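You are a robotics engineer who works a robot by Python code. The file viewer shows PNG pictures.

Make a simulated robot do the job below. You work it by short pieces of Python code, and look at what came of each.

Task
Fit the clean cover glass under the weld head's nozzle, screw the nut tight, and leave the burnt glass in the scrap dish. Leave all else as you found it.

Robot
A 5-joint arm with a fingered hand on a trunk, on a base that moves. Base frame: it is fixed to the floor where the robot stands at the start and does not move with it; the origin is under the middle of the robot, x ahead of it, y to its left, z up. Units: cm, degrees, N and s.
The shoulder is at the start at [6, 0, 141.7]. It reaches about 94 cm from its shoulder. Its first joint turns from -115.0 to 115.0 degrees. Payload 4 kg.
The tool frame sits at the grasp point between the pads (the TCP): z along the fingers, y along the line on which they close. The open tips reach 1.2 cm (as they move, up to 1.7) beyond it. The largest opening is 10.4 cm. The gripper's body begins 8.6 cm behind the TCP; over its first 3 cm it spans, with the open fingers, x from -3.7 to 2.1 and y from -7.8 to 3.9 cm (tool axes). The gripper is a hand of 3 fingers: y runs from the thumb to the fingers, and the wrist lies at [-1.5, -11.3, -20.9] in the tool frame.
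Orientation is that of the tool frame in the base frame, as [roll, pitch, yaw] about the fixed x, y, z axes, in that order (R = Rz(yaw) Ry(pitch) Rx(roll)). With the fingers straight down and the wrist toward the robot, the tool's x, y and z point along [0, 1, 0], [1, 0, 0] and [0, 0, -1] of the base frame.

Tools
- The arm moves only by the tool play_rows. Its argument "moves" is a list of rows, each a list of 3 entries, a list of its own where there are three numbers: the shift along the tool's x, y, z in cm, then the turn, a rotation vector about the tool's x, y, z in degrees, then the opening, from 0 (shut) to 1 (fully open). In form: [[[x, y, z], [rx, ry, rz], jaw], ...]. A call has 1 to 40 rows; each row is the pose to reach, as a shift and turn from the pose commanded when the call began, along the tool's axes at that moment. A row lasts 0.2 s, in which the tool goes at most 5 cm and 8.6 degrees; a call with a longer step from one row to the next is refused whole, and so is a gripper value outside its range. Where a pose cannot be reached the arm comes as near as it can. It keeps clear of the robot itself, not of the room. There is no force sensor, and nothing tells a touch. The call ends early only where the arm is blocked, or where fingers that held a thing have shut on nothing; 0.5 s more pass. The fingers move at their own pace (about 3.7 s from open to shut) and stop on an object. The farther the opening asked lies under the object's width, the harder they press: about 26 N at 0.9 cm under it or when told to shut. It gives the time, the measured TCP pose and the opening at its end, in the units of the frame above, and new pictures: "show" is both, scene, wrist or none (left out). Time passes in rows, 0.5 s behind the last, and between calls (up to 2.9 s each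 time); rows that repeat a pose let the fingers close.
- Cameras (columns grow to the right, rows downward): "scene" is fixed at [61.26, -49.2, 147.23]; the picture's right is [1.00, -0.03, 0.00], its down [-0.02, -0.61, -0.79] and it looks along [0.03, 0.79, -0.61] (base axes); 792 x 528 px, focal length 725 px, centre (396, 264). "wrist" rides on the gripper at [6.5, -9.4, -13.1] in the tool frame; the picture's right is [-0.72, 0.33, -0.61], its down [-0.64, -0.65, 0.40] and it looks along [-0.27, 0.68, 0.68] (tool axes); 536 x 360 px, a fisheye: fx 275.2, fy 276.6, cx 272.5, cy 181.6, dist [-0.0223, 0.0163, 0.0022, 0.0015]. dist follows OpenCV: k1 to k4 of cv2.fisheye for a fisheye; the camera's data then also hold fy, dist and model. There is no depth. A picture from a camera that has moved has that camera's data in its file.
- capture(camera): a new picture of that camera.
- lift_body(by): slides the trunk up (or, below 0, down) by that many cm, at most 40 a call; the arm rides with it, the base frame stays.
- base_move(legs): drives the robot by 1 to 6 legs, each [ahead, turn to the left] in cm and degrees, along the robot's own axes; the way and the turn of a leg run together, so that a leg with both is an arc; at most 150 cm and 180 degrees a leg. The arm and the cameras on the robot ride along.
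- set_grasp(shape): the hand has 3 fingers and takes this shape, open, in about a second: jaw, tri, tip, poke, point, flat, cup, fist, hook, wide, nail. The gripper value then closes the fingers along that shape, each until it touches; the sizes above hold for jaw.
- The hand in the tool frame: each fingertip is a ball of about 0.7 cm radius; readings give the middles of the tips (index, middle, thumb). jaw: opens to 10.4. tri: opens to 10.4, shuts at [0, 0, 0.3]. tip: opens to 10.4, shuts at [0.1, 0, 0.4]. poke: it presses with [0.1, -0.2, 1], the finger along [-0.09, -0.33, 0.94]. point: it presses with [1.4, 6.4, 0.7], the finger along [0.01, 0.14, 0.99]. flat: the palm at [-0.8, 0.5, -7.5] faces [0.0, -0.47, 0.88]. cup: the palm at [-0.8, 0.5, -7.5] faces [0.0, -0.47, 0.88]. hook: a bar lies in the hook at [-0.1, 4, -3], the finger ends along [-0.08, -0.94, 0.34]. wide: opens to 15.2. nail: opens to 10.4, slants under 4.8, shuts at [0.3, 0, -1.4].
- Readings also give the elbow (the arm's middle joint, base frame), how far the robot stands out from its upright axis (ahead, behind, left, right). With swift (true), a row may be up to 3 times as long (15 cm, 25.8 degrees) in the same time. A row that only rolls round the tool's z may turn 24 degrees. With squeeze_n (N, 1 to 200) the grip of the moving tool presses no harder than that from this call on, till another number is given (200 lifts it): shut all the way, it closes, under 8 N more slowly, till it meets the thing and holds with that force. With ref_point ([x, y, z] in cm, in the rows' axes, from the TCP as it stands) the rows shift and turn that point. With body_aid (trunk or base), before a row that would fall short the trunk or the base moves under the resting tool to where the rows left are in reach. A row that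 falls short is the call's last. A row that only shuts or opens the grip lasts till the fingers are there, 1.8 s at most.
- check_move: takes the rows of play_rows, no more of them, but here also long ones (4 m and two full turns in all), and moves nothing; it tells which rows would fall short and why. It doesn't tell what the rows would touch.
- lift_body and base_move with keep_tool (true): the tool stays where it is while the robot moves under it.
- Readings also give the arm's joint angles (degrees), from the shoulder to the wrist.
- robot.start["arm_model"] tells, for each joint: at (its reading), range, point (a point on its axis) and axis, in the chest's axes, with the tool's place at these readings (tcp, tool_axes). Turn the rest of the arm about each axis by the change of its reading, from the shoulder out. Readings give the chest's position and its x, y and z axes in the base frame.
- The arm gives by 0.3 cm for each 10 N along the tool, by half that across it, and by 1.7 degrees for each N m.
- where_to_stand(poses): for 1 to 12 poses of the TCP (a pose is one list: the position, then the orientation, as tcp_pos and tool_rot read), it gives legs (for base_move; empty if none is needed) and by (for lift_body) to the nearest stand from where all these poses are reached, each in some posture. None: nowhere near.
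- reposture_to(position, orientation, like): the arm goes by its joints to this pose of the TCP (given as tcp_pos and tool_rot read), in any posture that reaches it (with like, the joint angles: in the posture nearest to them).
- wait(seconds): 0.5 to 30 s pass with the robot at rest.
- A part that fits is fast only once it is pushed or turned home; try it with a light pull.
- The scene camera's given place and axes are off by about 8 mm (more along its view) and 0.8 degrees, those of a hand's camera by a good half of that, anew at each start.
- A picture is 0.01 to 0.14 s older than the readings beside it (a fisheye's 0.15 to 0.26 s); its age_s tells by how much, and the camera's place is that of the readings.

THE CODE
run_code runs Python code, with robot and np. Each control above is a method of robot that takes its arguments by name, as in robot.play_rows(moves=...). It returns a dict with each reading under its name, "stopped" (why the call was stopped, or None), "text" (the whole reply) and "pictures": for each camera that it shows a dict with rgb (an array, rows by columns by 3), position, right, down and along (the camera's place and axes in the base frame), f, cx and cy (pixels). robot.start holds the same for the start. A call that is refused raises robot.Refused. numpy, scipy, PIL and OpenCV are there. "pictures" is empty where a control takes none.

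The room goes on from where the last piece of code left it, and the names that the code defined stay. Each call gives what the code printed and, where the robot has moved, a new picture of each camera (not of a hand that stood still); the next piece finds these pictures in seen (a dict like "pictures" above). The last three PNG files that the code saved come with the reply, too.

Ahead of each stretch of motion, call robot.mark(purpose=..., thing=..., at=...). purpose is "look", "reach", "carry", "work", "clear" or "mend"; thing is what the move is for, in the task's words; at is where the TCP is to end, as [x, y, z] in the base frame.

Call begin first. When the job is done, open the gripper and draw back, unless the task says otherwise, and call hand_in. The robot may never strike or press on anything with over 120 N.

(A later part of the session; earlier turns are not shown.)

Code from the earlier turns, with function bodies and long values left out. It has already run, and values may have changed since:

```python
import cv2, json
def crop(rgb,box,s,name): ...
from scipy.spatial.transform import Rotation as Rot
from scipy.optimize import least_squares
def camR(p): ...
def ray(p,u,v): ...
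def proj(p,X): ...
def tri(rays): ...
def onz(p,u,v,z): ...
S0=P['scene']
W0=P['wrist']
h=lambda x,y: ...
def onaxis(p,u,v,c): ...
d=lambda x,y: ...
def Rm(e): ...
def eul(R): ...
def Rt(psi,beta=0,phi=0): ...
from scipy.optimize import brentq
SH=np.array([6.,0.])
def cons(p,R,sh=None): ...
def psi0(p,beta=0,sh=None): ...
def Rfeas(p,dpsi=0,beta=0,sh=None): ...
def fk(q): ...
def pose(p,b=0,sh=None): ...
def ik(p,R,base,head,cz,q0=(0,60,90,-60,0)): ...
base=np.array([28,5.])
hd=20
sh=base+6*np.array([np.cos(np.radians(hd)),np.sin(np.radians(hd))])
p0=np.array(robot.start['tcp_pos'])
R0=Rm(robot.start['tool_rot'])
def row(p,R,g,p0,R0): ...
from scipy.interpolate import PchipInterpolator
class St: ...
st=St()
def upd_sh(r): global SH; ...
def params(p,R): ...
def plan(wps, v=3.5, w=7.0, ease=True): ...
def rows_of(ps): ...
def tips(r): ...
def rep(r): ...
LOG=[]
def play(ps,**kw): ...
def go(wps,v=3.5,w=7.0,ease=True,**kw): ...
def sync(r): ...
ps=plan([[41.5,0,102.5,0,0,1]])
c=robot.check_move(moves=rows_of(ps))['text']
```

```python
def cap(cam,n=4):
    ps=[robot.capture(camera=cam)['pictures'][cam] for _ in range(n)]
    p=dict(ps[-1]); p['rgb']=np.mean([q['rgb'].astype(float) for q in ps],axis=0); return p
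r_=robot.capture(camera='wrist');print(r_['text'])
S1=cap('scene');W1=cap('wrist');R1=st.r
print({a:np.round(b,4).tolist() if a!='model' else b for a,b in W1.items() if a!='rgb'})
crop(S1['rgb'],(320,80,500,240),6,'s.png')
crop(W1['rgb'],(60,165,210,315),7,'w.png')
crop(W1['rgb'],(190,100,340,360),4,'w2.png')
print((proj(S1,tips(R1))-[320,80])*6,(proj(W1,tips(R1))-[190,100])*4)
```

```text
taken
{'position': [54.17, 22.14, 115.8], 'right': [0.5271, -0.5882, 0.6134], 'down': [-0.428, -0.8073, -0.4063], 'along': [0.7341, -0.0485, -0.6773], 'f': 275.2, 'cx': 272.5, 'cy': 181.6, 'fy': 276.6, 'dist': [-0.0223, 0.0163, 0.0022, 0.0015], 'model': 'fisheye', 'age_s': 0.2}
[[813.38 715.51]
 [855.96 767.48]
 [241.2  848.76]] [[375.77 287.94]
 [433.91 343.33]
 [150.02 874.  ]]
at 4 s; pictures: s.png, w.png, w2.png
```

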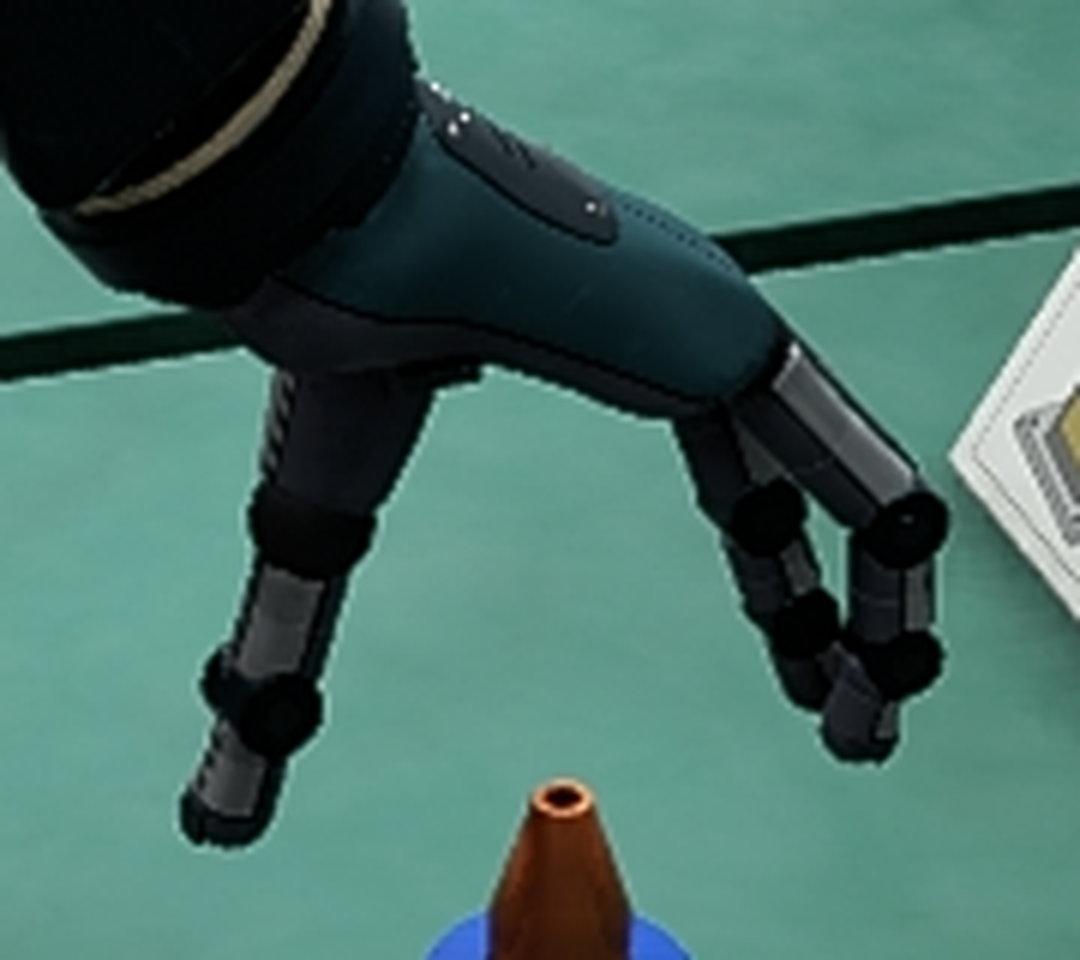

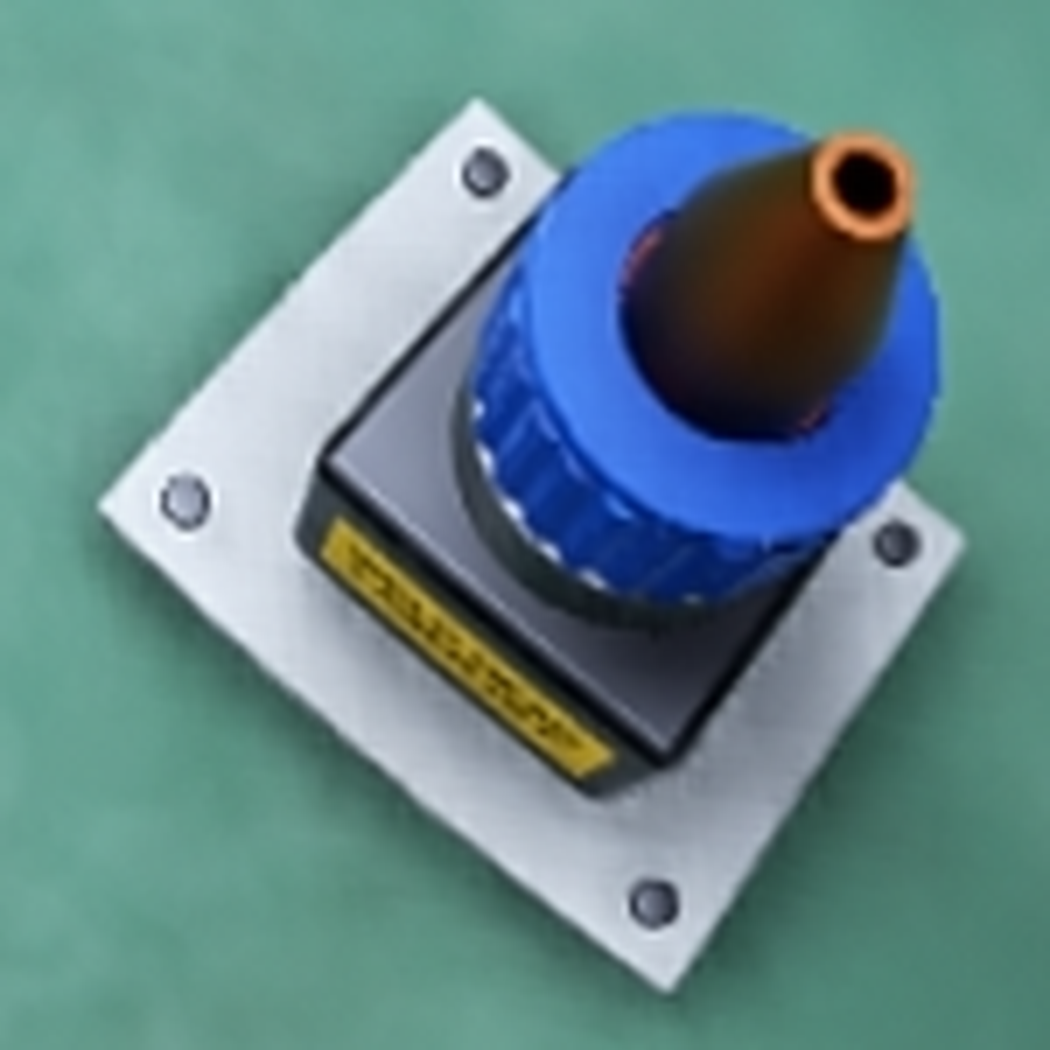

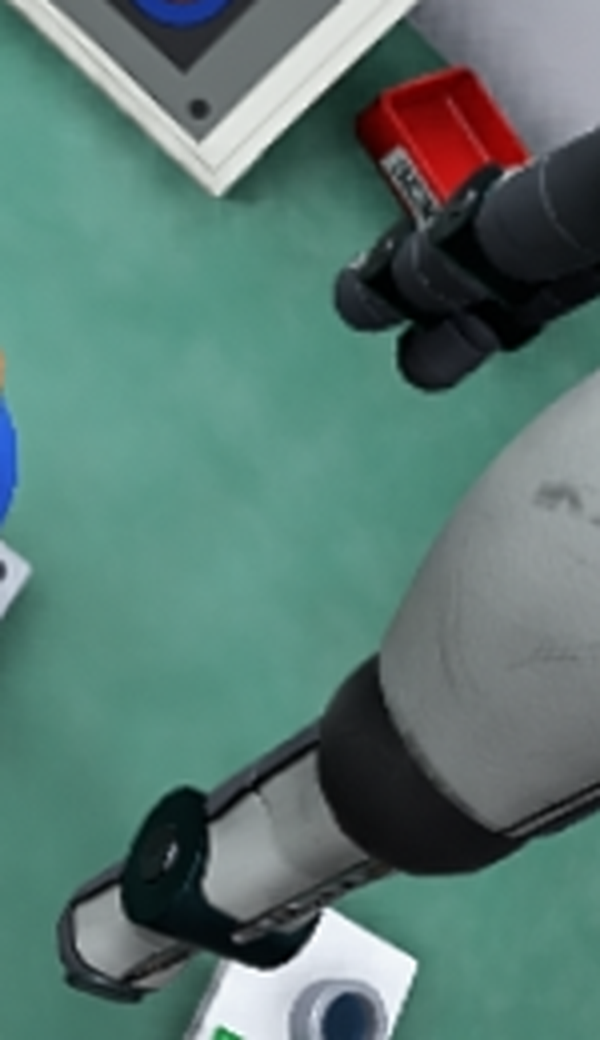

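```python
OBS=[] # (cam pic, name or xyz, u, v, sigma)
def add(p,org,s,d,sig=0.5):
    for k,(x,y) in d.items(): OBS.append((p,k,org[0]+x/s,org[1]+y/s,sig))
add(S0,(340,190),6,dict(bA=(180,629),bB=(316,936),bC=(692,855),cA=(119,619),cB=(279,996),cC=(763,888),tip=(442,137)))
add(S0,(400,410),8,dict(pA=(103,245),pB=(631,109),pC=(861,557),pD=(296,711),gl=(490,380)))
add(W0,(0,0),8,dict(pA=(303,724),pB=(330,550),pC=(625,645),pD=(648,824),gl=(540,637)),0.7)
add(W1,(60,165),7,dict(bA=(186,501),bB=(655,902),bC=(899,543),bD=(486,170),cA=(99,508),cB=(668,994),cC=(968,540),cD=(477,97),tip=(863,185)))
add(W1,(190,100),4,dict(pB=(325,908),pC=(418,962)),0.8)
T1=tips(R1)
FOBS=[(S1,T1[0],320+815/6,80+672/6,1.2),(S1,T1[1],320+860/6,80+725/6,1.0),(S1,T1[2],320+226/6,80+805/6,2),
      (W1,T1[0],190+368/4,100+297/4,1.2),(W1,T1[1],190+435/4,100+353/4,1.2),(W1,T1[2],190+115/4,100+940/4,6)]
def corr(p,x=None):
    x=CAL if x is None else x
    q=dict(p); e=x[6:12] if 'dist' in p else x[:6]; R=camR(p)
    U,_,Vt=np.linalg.svd(R); R=U@Vt
    q['position']=np.array(p['position'])+R@e[:3]; R2=R@Rot.from_rotvec(np.radians(e[3:])).as_matrix()
    q['right'],q['down'],q['along']=R2.T; return q
CAL=np.zeros(12); PRI=[]
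def BA(show=True):
    global CAL,PT
    names=sorted({o[1] for o in OBS}); names=[n for n in names if sum(o[1]==n for o in OBS)>1]
    X0=[tri([ray(corr(o[0]),o[2],o[3]) for o in OBS if o[1]==n])[0] for n in names]
    ob=[o for o in OBS if o[1] in names]
    def f(x):
        X=dict(zip(names,x[12:].reshape(-1,3))); cc={}
        def c(p):
            if id(p) not in cc: cc[id(p)]=corr(p,x)
            return cc[id(p)]
        r=[(proj(c(p),X[k])[0]-[u,v])/s for p,k,u,v,s in ob]+[(proj(c(p),k)[0]-[u,v])/s for p,k,u,v,s in FOBS]
        return np.r_[np.concatenate(r),x[:12]/[.6,.6,1,.6,.6,.6,.4,.4,.5,.4,.4,.4],[g(X) for g in PRI]]
    r=least_squares(f,np.r_[CAL,np.ravel(X0)]); CAL=r.x[:12]; PT=dict(zip(names,r.x[12:].reshape(-1,3)))
    if show:
        print('cal',CAL,'cost',r.cost); print('sd',np.sqrt(np.diag(np.linalg.inv(r.jac.T@r.jac)))[:15])
        for n in names: print(n,PT[n])
        n=len(ob)*2; print('res',np.round(r.fun[:n],1)); print('fres',np.round(r.fun[n:n+2*len(FOBS)],1))
PRI+=[lambda X:(X['cA'][2]-X['cB'][2])/.02,lambda X:(X['cC'][2]-X['cB'][2])/.02,lambda X:((X['bA']+X['bC'])[0]/2-X['tip'][0])/.04,lambda X:((X['bA']+X['bC'])[1]/2-X['tip'][1])/.04]
BA()
crop(W1['rgb'],(95,0,365,150),4,'w2.png')
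```

```text
cal [-1.24  0.47  1.89 -0.1   0.94  0.66  0.03 -0.4   1.42 -0.44  0.31  0.85] cost 57.45235394472916
sd [0.34 0.41 0.36 0.28 0.22 0.24 0.1  0.1  0.15 0.25 0.24 0.13 0.09 0.1  0.21]
bA [60.7  28.75 81.25]
bB [63.29 18.56 81.2 ]
bC [71.56 20.6  81.25]
cA [59.31 29.59 80.89]
cB [62.43 17.16 80.89]
cC [73.   19.81 80.89]
gl [69.54 -0.49 83.1 ]
pA [64.74  3.21 81.58]
pB [72.13  4.51 82.31]
pC [74.33 -2.17 81.3 ]
pD [66.65 -4.36 81.66]
tip [66.13 24.66 97.29]
res [ 0.4 -0.2  0.  -0.   0.5 -0.2  0.7  0.  -0.2 -0.5  0.2  0.3 -0.3  0.3  0.  -0.1 -0.9  0.9  0.  -0.4 -0.   0.1 -0.   0.   0.1  0.2  5.  -2.3 -2.9  2.1 -0.1
 -0.2 -0.1 -0.1 -0.1  0.5 -0.   0.  -0.2  0.7 -0.6  0.3  0.3  0.1 -0.4 -0.  -0.1 -0.5 -3.9 -3.   3.4  0.7]
fres [-0.6 -0.2 -0.7 -0.4  0.4  0.5  0.6  0.2 -0.2  0.6  0.9  0.3]
at 4 s; pictures: w2.png
```

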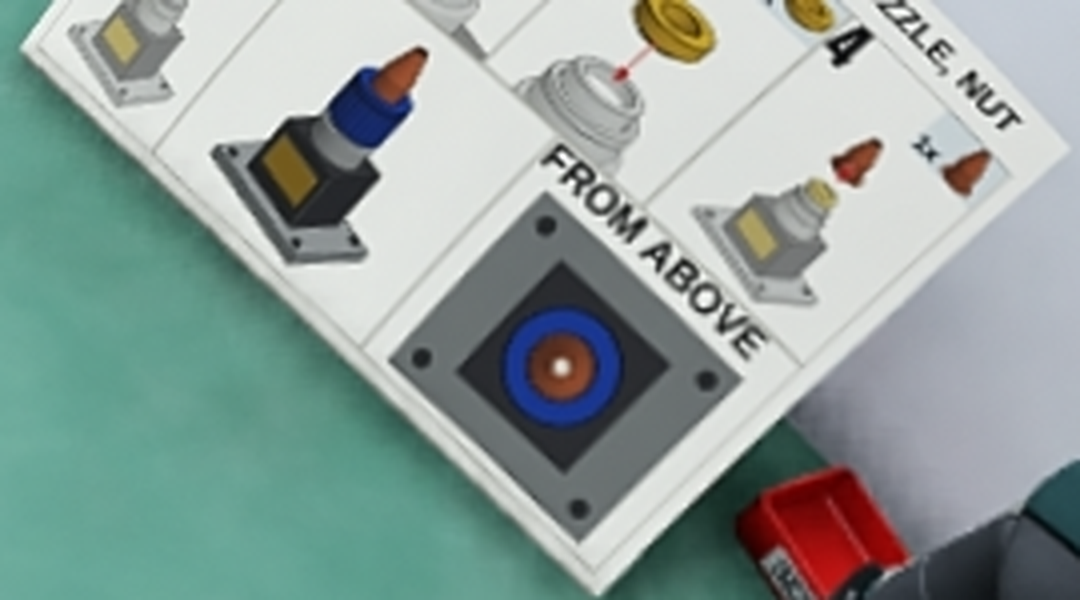

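```python
OBS[:]=[o for o in OBS if not(o[0] is W1 and o[1]=='pB')]
add(S0,(470,0),4,dict(k0=(482,915),k1=(479,752),k2=(624,900),k3=(353,927),k4=(485,1083),k5=(33,626),k6=(1076,452)))
add(W1,(95,0),4,dict(k0=(561,367),k1=(546,225),k2=(706,380),k3=(421,357),k4=(578,509),k5=(22,47),k6=(1071,148)))
PRI+=[lambda X:(X['pA'][2]-X['pB'][2])/.02,lambda X:(X['pC'][2]-X['pB'][2])/.02,lambda X:(X['pC'][2]-X['pD'][2])/.02]
BA()
```

```text
cal [-0.52  0.53  1.26 -0.11  0.4   0.14  0.2  -0.24  1.35 -0.1  -0.12 -0.04] cost 8.74020718641871
sd [0.33 0.31 0.28 0.21 0.22 0.21 0.09 0.1  0.11 0.23 0.21 0.14 0.09 0.09 0.19]
bA [60.46 28.48 81.28]
bB [63.22 18.29 81.24]
bC [71.49 20.51 81.24]
cA [59.07 29.26 80.93]
cB [62.38 16.88 80.93]
cC [72.94 19.7  80.93]
gl [69.87 -0.1  82.32]
k0 [92.53 36.45 86.03]
k1 [93.18 41.76 89.62]
k2 [95.77 32.17 89.55]
k3 [89.27 40.75 82.58]
k4 [91.86 31.1  82.52]
k5 [80.7  67.57 80.77]
k6 [106.19  31.39 106.49]
pA [64.92  3.53 80.86]
pB [72.62  5.61 80.87]
pC [74.68 -2.05 80.87]
pD [66.98 -4.1  80.87]
tip [65.98 24.5  97.38]
res [ 0.1  0.   0.  -0.   0.2 -0.1  0.4  0.4 -0.1 -0.4 -0.2  0.2 -0.4  0.3 -0.1 -0.4 -0.   0.2 -0.1  0.1  0.   0.  -0.   0.   0.8 -0.1 -0.2 -0.5  0.2  0.6 -0.1
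  0.1 -0.  -0.  -0.2 -0.  -0.   0.  -0.3  0.1 -0.4 -0.   0.3  0.2  0.1 -0.2  0.3 -0.1 -0.3 -0.6 -0.   0.1 -0.1  0.2 -0.1  0.1  0.1 -0.1 -0.1  0.1  0.2 -0.4
  0.  -0.2  0.  -0.1  0.1 -0.2  0.1 -0.2 -0.1  0.1  0.1 -0.1 -0.2  0.5 -0.2  0.3]
fres [-0.   0.  -0.2 -0.1  0.8  0.2  0.4 -0.1 -0.6  0.4  0.2 -0.2]
at 4 s; pictures: none, as the robot has not moved
```

```python
def toolf(r,X): return (np.array(X)-np.array(r['tcp_pos']))@Rm(r['tool_rot'])
X,e=tri([ray(corr(S1),320+312/6,80+528/6),ray(corr(W1),190+432/4,100+765/4)]);print('thumb mcp',toolf(R1,X),e)
AX=np.array([66.0,24.5])
for n,q,w in [('tip',(442,137),64),('nut top',(439,322),275),('noz',(440,255),143),('collar base',(434,560),254)]:
    X,t=onaxis(corr(S0),*h(*q),AX);print(n,X,w/6/725.3*t)
for n,q in [('nut front top',(439,400)),('rib top',(439,420)),('nut front bottom',(437,545))]:
    print(n,onaxis(corr(S0),*h(*q),AX-np.array([0,2.8]))[0])
robot.mark(purpose='reach',thing='nut',at=[66,24.5,99.5])
r=go([[65.8,23.3,101.5,0,0,0.85],[66,24.5,99.5,0,0,0.76]],v=2.5)
S2=cap('scene');W2=cap('wrist');R2=st.r
crop(S2['rgb'],(320,80,500,300),5,'s.png')
crop(W2['rgb'],(110,150,380,360),5,'w.png')
print((proj(corr(S2),tips(R2))-[320,80])*5,(proj(corr(W2),tips(R2))-[110,150])*5)
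for k in ['tip','bA','bB','bC','cA','cB','cC']: print(k,(proj(corr(W2),PT[k])-[110,150])*5)
```

```text
thumb mcp [ 0.31 -4.17 -5.04] [np.float64(0.03979490031623816), np.float64(0.03979490031621388)]
tip [66.   24.5  97.39] 1.2925001193834889
nut top [66.01 24.5  92.79] 5.719963480442399
noz [66.01 24.5  94.49] 2.9418276410076887
collar base [66.01 24.5  86.41] 5.510481698967559
nut front top [65.85 21.71 92.87]
rib top [65.85 21.71 92.36]
nut front bottom [65.87 21.71 89.09]
t 5.3 stop None tcp [66.04, 24.49, 99.54] err [ 0.04 -0.01  0.04] rerr [-0.09  0.18 -0.18] w 7.99
  tips [[0.57, 4.53, 0.49], [-1.09, 4.83, 0.43], [-0.02, -4.38, 0.4]] q [-5.1, 59.2, 0.0, 133.0, 0.0, -49.0, 0.0] chest [26.24, 4.67, 141.71]
[[622.43 549.53]
 [668.33 576.74]
 [307.87 649.85]] [[836.41 185.82]
 [927.99 243.7 ]
 [609.73 790.  ]]
tip [[672.31 500.53]]
bA [[  8.41 594.75]]
bB [[356.12 928.39]]
bC [[559.78 665.04]]
cA [[-63.55 591.75]]
cB [[359.79 996.06]]
cC [[610.75 662.76]]
at 5 s; pictures: scene, wrist, s.png, w.png
```

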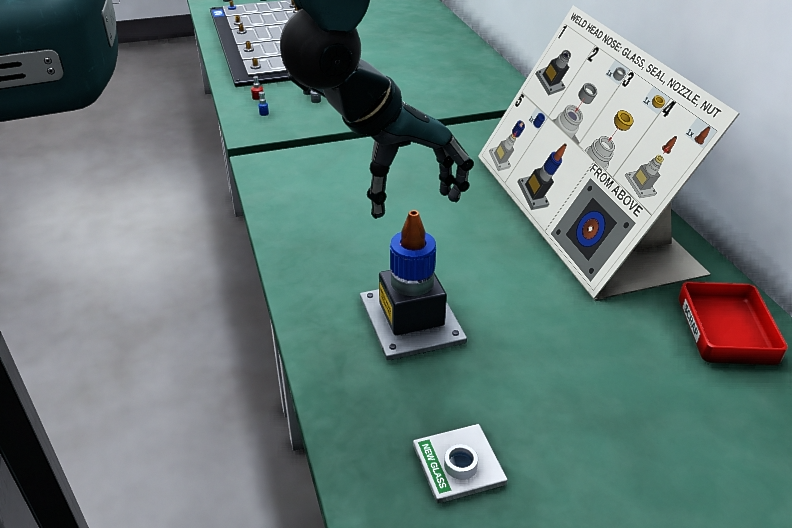

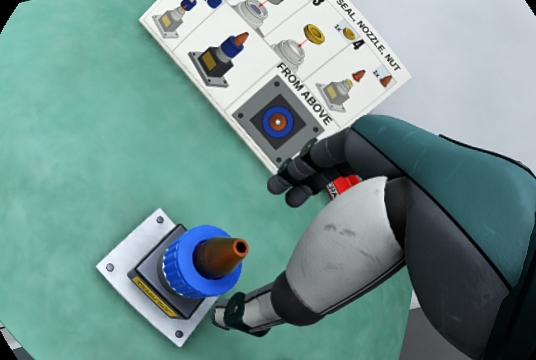

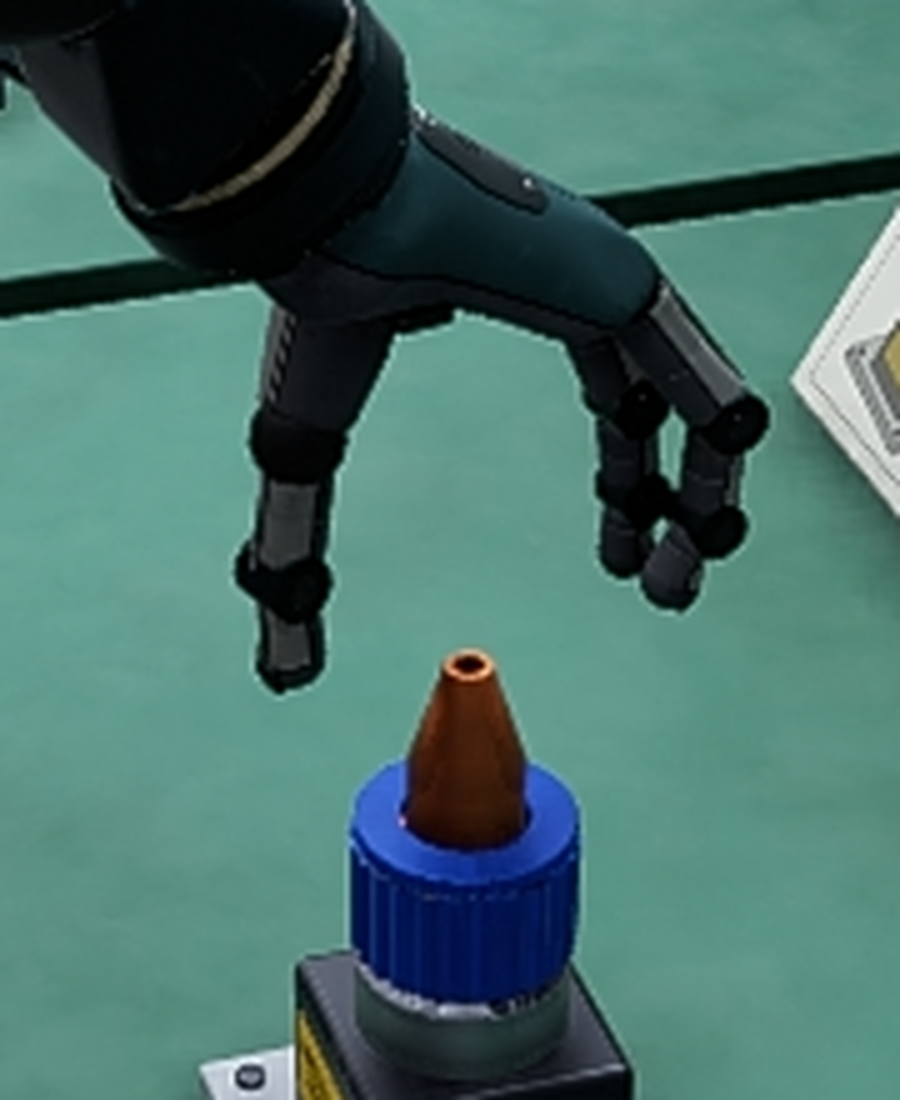

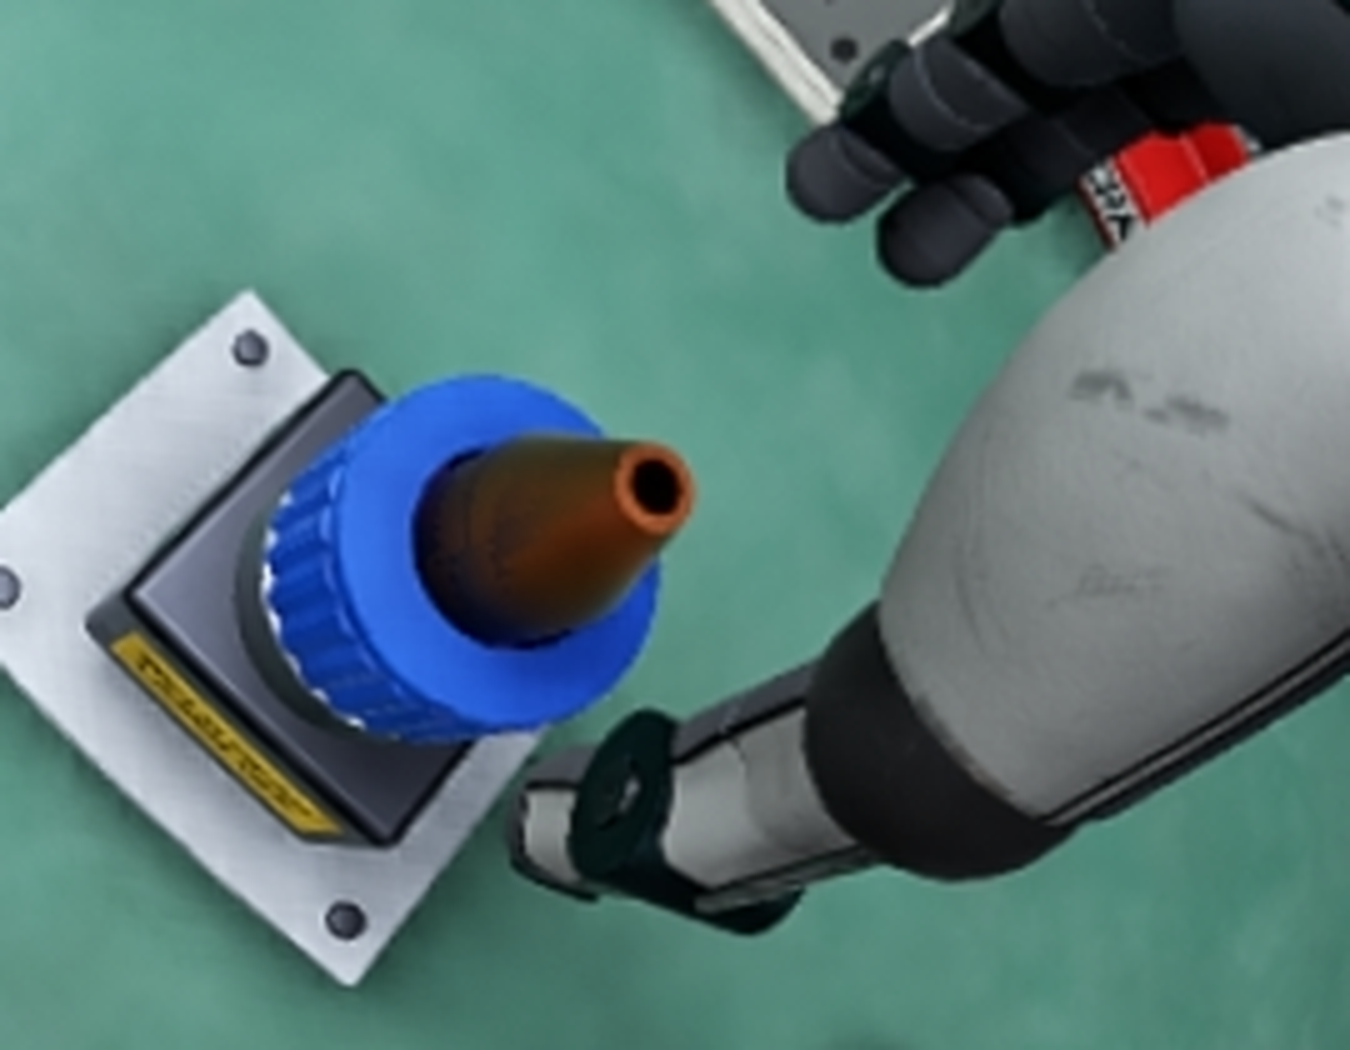

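```python
add(W2,(110,150),5,dict(bB=(346,919),bD=(251,346),cB=(350,989),cD=(249,288),tip=(655,487)))
FOBS[:]=[f for i,f in enumerate(FOBS) if i not in (2,5)]
T2=tips(R2)
FOBS+=[(S2,T2[0],320+625/5,80+549/5,1.0),(S2,T2[1],320+669/5,80+581/5,1.0),(W2,T2[0],110+832/5,150+178/5,1.2),(W2,T2[1],110+924/5,150+241/5,1.2)]
BA()
print(R2['text'])
crop(W2['rgb'],(130,0,420,180),4,'w2.png')
for k in ['k0','k1','k2','k3','k4','k5','k6']: print(k,(proj(corr(W2),PT[k])-[130,0])*4)
for W,R in((W0,robot.start),(W1,R1),(W2,R2)): print(toolf(R,W['position']),np.round(Rm(R['tool_rot']).T@camR(W),4).tolist())
```

```text
cal [-0.54  0.46  1.11 -0.17  0.38  0.02  0.23 -0.19  1.2  -0.05 -0.15 -0.12] cost 34.56411471714645
sd [0.33 0.3  0.27 0.2  0.21 0.21 0.08 0.09 0.09 0.22 0.18 0.12 0.08 0.08 0.17]
bA [60.4  28.54 81.12]
bB [63.16 18.36 81.06]
bC [71.48 20.53 81.16]
bD [69.56 31.29 78.96]
cA [58.98 29.26 80.84]
cB [62.3  16.91 80.84]
cC [72.92 19.69 80.84]
cD [70.12 32.61 79.33]
gl [69.9  -0.05 82.19]
k0 [92.51 36.49 86.03]
k1 [93.14 41.82 89.62]
k2 [95.75 32.2  89.57]
k3 [89.24 40.81 82.55]
k4 [91.85 31.13 82.52]
k5 [80.65 67.82 80.62]
k6 [106.14  31.43 106.57]
pA [64.92  3.57 80.76]
pB [72.64  5.67 80.76]
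pC [74.71 -2.03 80.77]
pD [67.01 -4.08 80.77]
tip [65.95 24.59 97.23]
res [ 0.   0.4 -0.4  0.5  0.3 -0.1  0.1  0.7 -0.8 -0.6 -0.1  0.9  0.2  1.2 -0.1 -0.8 -0.1 -0.1 -0.1  0.2  0.1 -0.3  0.1 -0.3  1.4  0.4  0.3 -0.1  0.8  1.1  0.4
  0.6  0.3  0.6 -0.5 -1.2 -1.7 -1.7 -0.7 -0.8 -0.7  0.6 -0.2 -0.3 -1.1 -1.1 -0.3 -0.6 -0.5  0.5 -2.2 -1.6 -1.2 -1.4  0.  -0.  -0.   0.  -0.   0.   0.1 -0.2
 -0.   0.1  0.3 -0.7  0.  -0.3 -0.   0.   0.  -0.   0.  -0.  -0.1  0.2  0.  -0.1 -0.3  0.8 -0.2  0.5  1.6  1.3  0.6 -0.5  1.9  1.   0.5 -0.4  2.2  2.1]
fres [ 0.4  0.1  0.2 -0.   0.1 -0.4 -1.   0.1  0.   0.1  0.4 -0.9  0.4  0.9  0.2  0. ]
t: 5.3
tcp_pos: [66.04, 24.49, 99.54]
tool_rot: [-179.8, 0.0, 115.3]
gripper_width: 7.99
shape: jaw
fingertips: [[0.57, 4.53, 0.49], [-1.09, 4.83, 0.43], [-0.02, -4.38, 0.4]]
joint angles: [-5.1, 59.2, 0.0, 133.0, 0.0, -49.0, 0.0]
elbow: [59.72, 19.61, 155.85]
joints allow a turn about the tool's z of: [0.0, 0.0]
trunk travel left (down, up): [-93.0, 6.0]
robot x, y, heading: [26.1, 4.37, 19.9]
stands out: [51.7, 28.6, 32.6, 32.6]
chest position: [26.24, 4.67, 141.71]
chest axes: [[0.9389, 0.3442, -0.0001], [-0.3442, 0.9389, 0.0], [0.0001, 0.0001, 1.0]]
k0 [[599.91 489.69]]
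k1 [[596.97 335.79]]
k2 [[751.4  519.61]]
k3 [[450.16 462.18]]
k4 [[603.49 641.68]]
k5 [[43.03 78.41]]
k6 [[1137.43  309.36]]
[  6.46  -9.24 -13.18] [[-0.7187, -0.6417, -0.2676], [0.3276, -0.6519, 0.6839], [-0.6133, 0.4039, 0.6788]]
[  6.47  -9.43 -13.29] [[-0.7206, -0.639, -0.2694], [0.3255, -0.6546, 0.6822], [-0.6123, 0.404, 0.6797]]
[  6.52  -9.52 -13.19] [[-0.72, -0.6404, -0.2676], [0.3264, -0.6526, 0.6838], [-0.6125, 0.4049, 0.6788]]
at 5 s; pictures: w2.png
```

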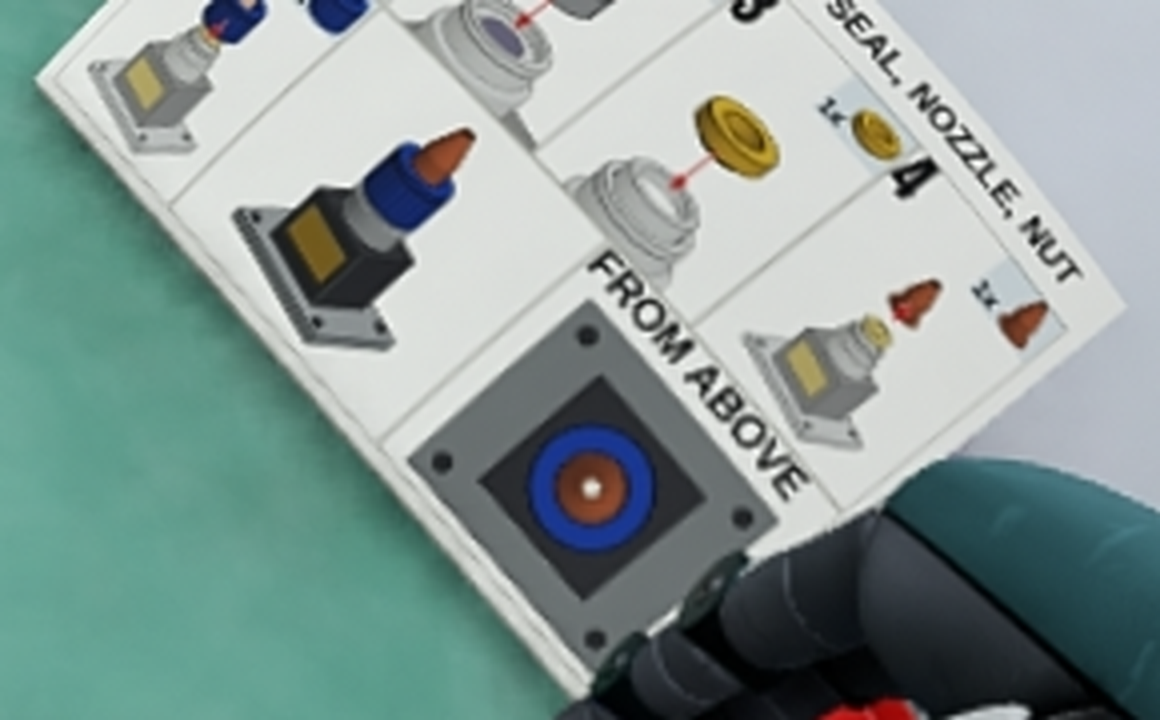

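```python
r=robot.wait(seconds=0.5);rep(r);R3=r
S3=cap('scene');W3=cap('wrist')
def gray(p): return cv2.cvtColor(np.asarray(p['rgb']).astype(np.float32),cv2.COLOR_RGB2GRAY)
def shift(a,b,box):
    A=gray(a)[box[1]:box[3],box[0]:box[2]];B=gray(b)[box[1]:box[3],box[0]:box[2]]
    M=np.eye(2,3,dtype=np.float32); cv2.findTransformECC(A,B,M,cv2.MOTION_TRANSLATION); return M[:,2]
print(shift(W2,W3,(170,10,330,140)),shift(W2,W3,(100,200,210,340)),shift(W2,W3,(225,232,255,262)),shift(S2,S3,(360,150,400,225)))
print(W2['position'],W3['position'],Rot.from_matrix(camR(W3)@camR(W2).T).as_rotvec(degrees=True))
```

```text
t 5.8 stop None tcp [66.04, 24.47, 99.45] err [ 0.04 -0.03 -0.05] rerr [-0.09  0.18 -0.18] w 8.03
  tips [[0.56, 4.65, 0.35], [-1.06, 4.72, 0.4], [0.0, -4.75, 0.31]] q [-5.2, 59.1, 0.0, 133.1, 0.0, -48.9, 0.0] chest [26.23, 4.67, 141.7]
[ 1.34 -0.27] [ 1.53 -0.3 ] [ 2.62 -0.59] [-0.56 -0.11]
[ 54.69  26.34 112.76] [ 54.64  26.34 112.8 ] [-0.02  0.03  0.05]
at 6 s; pictures: scene, wrist
```

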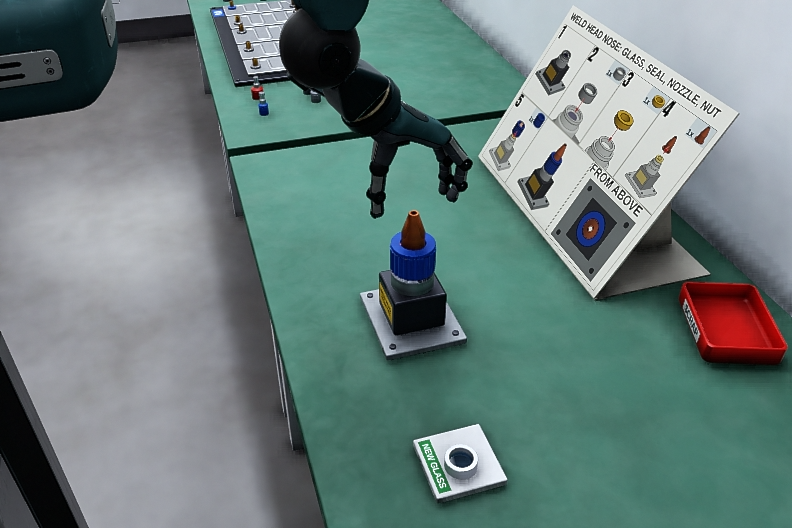

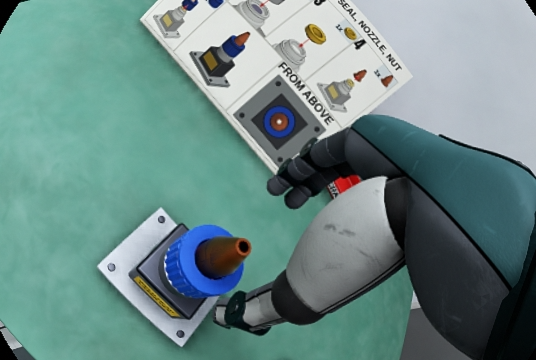

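```python
def track(a,b,u,v,hw=7):
    u0,v0=int(round(u)),int(round(v)); return np.array([u,v])+shift(a,b,(u0-hw,v0-hw,u0+hw,v0+hw))
add(W2,(130,0),4,dict(k0=(591,487),k1=(587,334),k2=(742,517),k3=(441,462),k4=(595,639),k5=(35,79),k6=(1128,305)))
new=[]
for o in OBS:
    if o[0] is W2:
        d=(2.62,-.59) if o[1]=='tip' else (1.34,-.27) if o[1][0]=='k' else (1.53,-.3)
        new.append((W3,o[1],o[2]+d[0],o[3]+d[1],o[4]))
    else: new.append(o)
OBS[:]=new
VSIG={id(W1):(0.2,0.3)}
def pert(q,e):
    q=dict(q); q['position']=q['position']+e[:3]; R=Rot.from_rotvec(np.radians(e[3:])).as_matrix()@camR(q); q['right'],q['down'],q['along']=R.T; return q
def BA(show=True):
    global CAL,PT
    names=sorted({o[1] for o in OBS}); names=[n for n in names if sum(o[1]==n for o in OBS)>1]
    X0=[tri([ray(corr(o[0]),o[2],o[3]) for o in OBS if o[1]==n])[0] for n in names]
    ob=[o for o in OBS if o[1] in names]; vs=list(dict.fromkeys(id(o[0]) for o in ob if 'dist' in o[0])); m=12+6*len(vs)
    sg=np.concatenate([np.repeat(VSIG.get(v,(0.07,0.1)),3) for v in vs])
    def f(x):
        X=dict(zip(names,x[m:].reshape(-1,3))); cc={}
        def c(p):
            if id(p) not in cc:
                q=corr(p,x)
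                if id(p) in vs: i=12+6*vs.index(id(p)); q=pert(q,x[i:i+6])
                cc[id(p)]=q
            return cc[id(p)]
        r=[(proj(c(p),X[k])[0]-[u,v])/s for p,k,u,v,s in ob]+[(proj(corr(p,x),k)[0]-[u,v])/s for p,k,u,v,s in FOBS]
        return np.r_[np.concatenate(r),x[:12]/[.6,.6,1.2,.6,.6,.6,.4,.4,.8,.4,.4,.4],x[12:m]/sg,[g(X) for g in PRI]]
    r=least_squares(f,np.r_[CAL,np.zeros(m-12),np.ravel(X0)]); CAL=r.x[:12]; PT=dict(zip(names,r.x[m:].reshape(-1,3)))
    if show:
        sd=np.sqrt(np.diag(np.linalg.inv(r.jac.T@r.jac)))
        print('cal',CAL,'cost',r.cost); print('sd',sd[:12],sd[-3:]); print(r.x[12:m].reshape(-1,6))
        for n in names:
            if n[0]!='k':print(n,PT[n])
        n=len(ob)*2; print('res',np.round(r.fun[:n],1)); print('fres',np.round(r.fun[n:n+2*len(FOBS)],1))
PRI+=[lambda X:(X['cD'][2]-X['cB'][2])/.02,lambda X:(X['bD'][2]-X['bB'][2])/.02]
BA()
```

```text
cal [-0.37  0.38  1.11 -0.21  0.29  0.01  0.2  -0.16  1.25 -0.02 -0.08 -0.05] cost 7.7206017303195695
sd [0.35 0.3  0.38 0.2  0.23 0.22 0.09 0.09 0.12 0.23 0.21 0.17] [0.08 0.08 0.1 ]
[[ 0.   -0.01 -0.   -0.01  0.   -0.02]
 [ 0.1   0.15 -0.02 -0.05  0.14  0.21]
 [-0.02 -0.01 -0.    0.02  0.01 -0.01]]
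bA [60.42 28.6  81.14]
bB [63.23 18.4  81.1 ]
bC [71.52 20.64 81.1 ]
bD [68.78 30.91 81.1 ]
cA [59.01 29.37 80.81]
cB [62.38 16.96 80.81]
cC [72.97 19.84 80.81]
cD [69.57 32.3  80.81]
gl [69.94 -0.08 82.27]
pA [64.97  3.55 80.8 ]
pB [72.68  5.65 80.8 ]
pC [74.77 -2.   80.81]
pD [67.06 -4.09 80.81]
tip [65.97 24.63 97.34]
res [ 0.1  0.   0.2  0.   0.3 -0.1  0.3  0.3 -0.1 -0.3 -0.1  0.2 -0.1 -0.1 -0.1 -0.4 -0.   0.3 -0.   0.   0.   0.1 -0.   0.   0.8 -0.  -0.3 -0.4 -0.   0.5 -0.2
  0.1 -0.  -0.  -0.1 -0.1 -0.2 -0.3 -0.3  0.1 -0.2 -0.1 -0.3 -0.   0.2  0.2  0.1 -0.2  0.4  0.2  0.3 -0.1 -0.1 -0.3 -0.   0.1 -0.1  0.3 -0.1  0.2 -0.1  0.2
 -0.1  0.1  0.2 -0.5  0.  -0.4  0.  -0.1 -0.1 -0.2  0.1 -0.1 -0.1  0.4  0.1 -0.1 -0.3  0.6  0.2  0.1  0.   0.4  0.2  0.1  0.1 -0.1 -0.3 -0.2 -0.2  0.3 -0.
  0.   0.2 -0.1  0.  -0.1  0.3 -0.6  0.  -0.1  0.1 -0.  -0.5  0.4]
fres [ 0.1  0.3 -0.2  0.3  0.2 -0.6 -0.9 -0.1 -0.3  0.3  0.1 -0.6  0.5  0.7  0.4 -0.2]
at 6 s; pictures: none, as the robot has not moved
```

```python
upd_sh(st.r)
AX=np.array([65.97,24.63]); OFF=np.array([-0.12,0.0,0.35])
def cpose(c,dpsi=0,beta=0):
    c=np.array(c,float); g=np.degrees(np.arctan2(c[1]-SH[1],c[0]-SH[0]))
    F=lambda R:cons(c-R@OFF,R)
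    s=brentq(lambda s:F(Rt(s)),g-30,g+30)+dpsi
    R=Rt(s,beta,brentq(lambda f:F(Rt(s,beta,f)),-65,65)); return c-R@OFF,R
def cparams(p,R):
    c=p+R@OFF; y=R[:,1]; y0=cpose(c)[1][:,1]
    return np.r_[c,np.degrees(np.arctan2(y[1],y[0])-np.arctan2(y0[1],y0[0])),np.degrees(np.arcsin(-y[2]))]
def plan(wps,v=3.5,w=7.0,ease=True,frm=None):
    p0,R0,g0=frm if frm is not None else (st.p,st.R,st.g)
    K=np.array([np.r_[cparams(p0,R0),g0]]+[np.array(q,float) for q in wps])
    dK=np.diff(K,axis=0); L=np.maximum.reduce([np.linalg.norm(dK[:,:3],axis=1)/np.array(v),np.hypot(1.25*dK[:,3],dK[:,4])/w,np.full(len(dK),0.5)])
    s=np.r_[0,np.cumsum(L)]; f=PchipInterpolator(s,K)
    n=int(np.ceil(s[-1]*(1.15 if ease else 1)))
    while True:
        u=np.arange(1,n+1)/n
        if ease: u=0.4*u+0.6*(3*u**2-2*u**3)
        out=[(*cpose(q[:3],q[3],q[4]),float(np.clip(q[5],0,1))) for q in f(u*s[-1])]
        pp,RR=p0,R0; ok=True
        for p,R,g in out:
            if np.linalg.norm(p-pp)>4.9 or np.degrees(Rot.from_matrix(RR.T@R).magnitude())>8.4: ok=False
            pp,RR=p,R
        if ok: return out
        n+=1
def grip(g,frm=None,n=1):
    p0,R0,_=frm if frm is not None else (st.p,st.R,st.g)
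    return [(p0,R0,g)]*n
def look(n=4,rest=True):
    if rest: st.r=robot.wait(seconds=0.5); rep(st.r)
    return cap('scene',n),cap('wrist',n),st.r
ZN=91.0;B=8
ps=plan([[*AX,ZN,-42,B,0.74]])
print(len(ps),robot.check_move(moves=rows_of(ps+plan([[*AX,ZN,42,B,0.74]],frm=ps[-1])))['text'])
robot.mark(purpose='reach',thing='nut',at=list(map(float,ps[-1][0])))
r=play(ps)
S,W,R=look(rest=False)
crop(S['rgb'],(320,130,500,350),5,'s.png')
crop(W['rgb'],(130,120,400,360),4,'w.png')
```

```text
9 every row is in reach
fingertips at the last pose, as now bent (base frame): [[67.2, 29.0, 90.0], [68.6, 28.7, 90.8], [64.1, 20.4, 91.7]]
t 8.0 stop None tcp [66.06, 24.62, 91.36] err [0.06 0.07 0.  ] rerr [-0.24  0.09  0.19] w 7.95
  tips [[0.62, 4.48, 0.52], [-1.11, 4.65, 0.48], [0.02, -4.65, 0.31]] q [-2.0, 78.9, 0.0, 122.9, 0.0, -61.2, 50.3] chest [26.23, 4.67, 141.71]
at 8 s; pictures: scene, wrist, s.png, w.png
```

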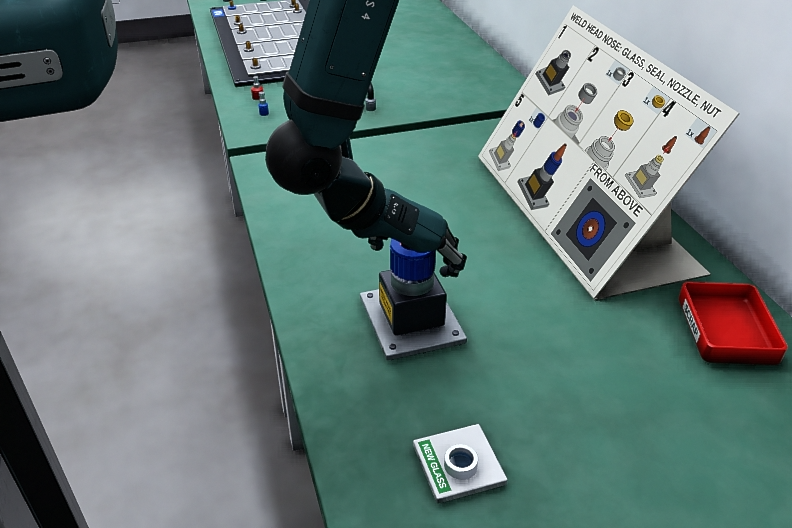

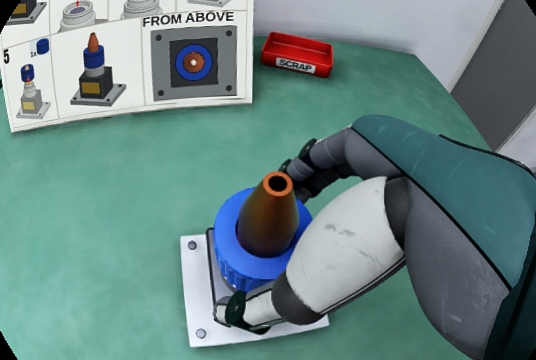

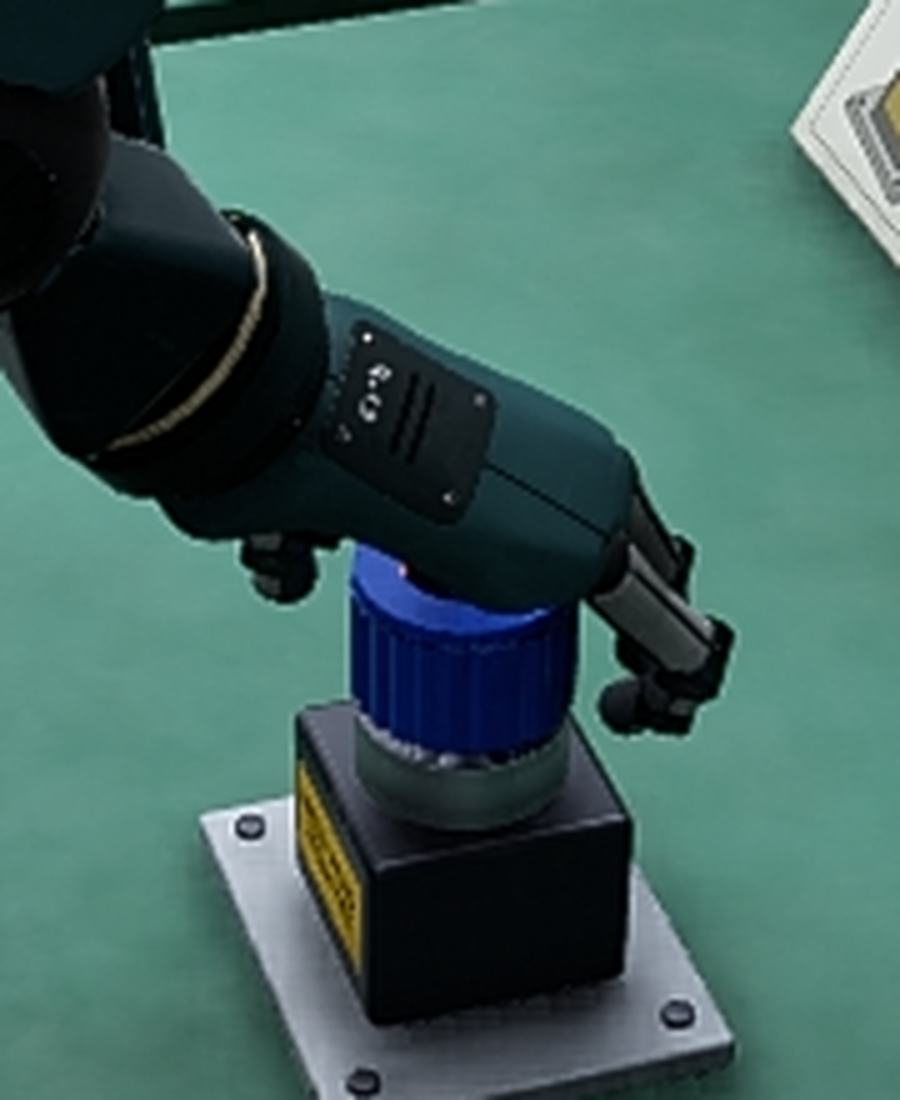

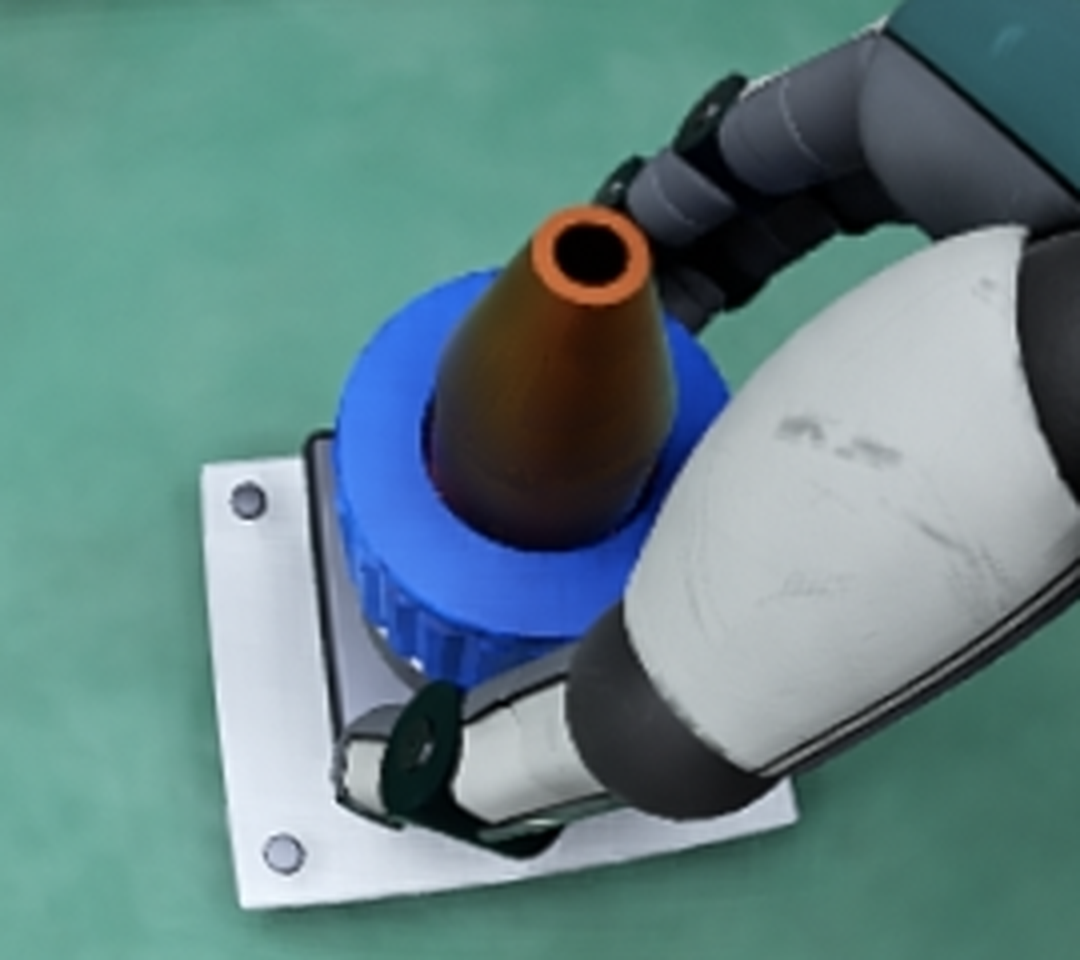

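```python
robot.mark(purpose='work',thing='nut',at=list(map(float,st.p)))
r=play(grip(0.40))
S4,W4,R4=look(rest=False)
def tipinfo(r):
    T=tips(r); d=T[:,:2]-AX; print('  tip r',np.linalg.norm(d,axis=1),'ang',np.degrees(np.arctan2(d[:,1],d[:,0])),'z',T[:,2])
tipinfo(r)
crop(S4['rgb'],(320,130,500,350),5,'s.png')
crop(W4['rgb'],(130,120,400,360),4,'w.png')
crop(W4['rgb'],(0,0,340,140),4,'w2.png')
for k in ['tip','bA','bD','cA','cB','cD']: print(k,(proj(corr(W4),PT[k])-[130,120])*4)
for k in ['k0','k1','k2','k3','k4','k5']: print(k,(proj(corr(W4),PT[k]))*4)
```

```text
t 9.3 stop None tcp [65.99, 24.6, 91.28] err [-0.01  0.05 -0.08] rerr [-0.27  0.01  0.14] w 4.82
  tips [[0.55, 3.1, 0.37], [-1.18, 3.17, 0.4], [0.05, -3.29, 0.29]] q [-2.0, 79.0, 0.0, 122.8, 0.0, -61.3, 50.3] chest [26.24, 4.71, 141.7]
  tip r [3.16 3.16 3.27] ang [ -4.57 -31.91 160.91] z [90.8  89.92 91.51]
tip [[598.48 249.28]]
bA [[285.84 857.64]]
bD [[248.83 500.47]]
cA [[244.77 911.7 ]]
cB [[802.67 823.28]]
cD [[203.88 466.43]]
k0 [[775.1  251.14]]
k1 [[634.21 150.49]]
k2 [[915.43 134.02]]
k3 [[642.95 373.83]]
k4 [[916.3  354.82]]
k5 [[ 46.91 528.73]]
at 9 s; pictures: scene, wrist, s.png, w.png, w2.png
```

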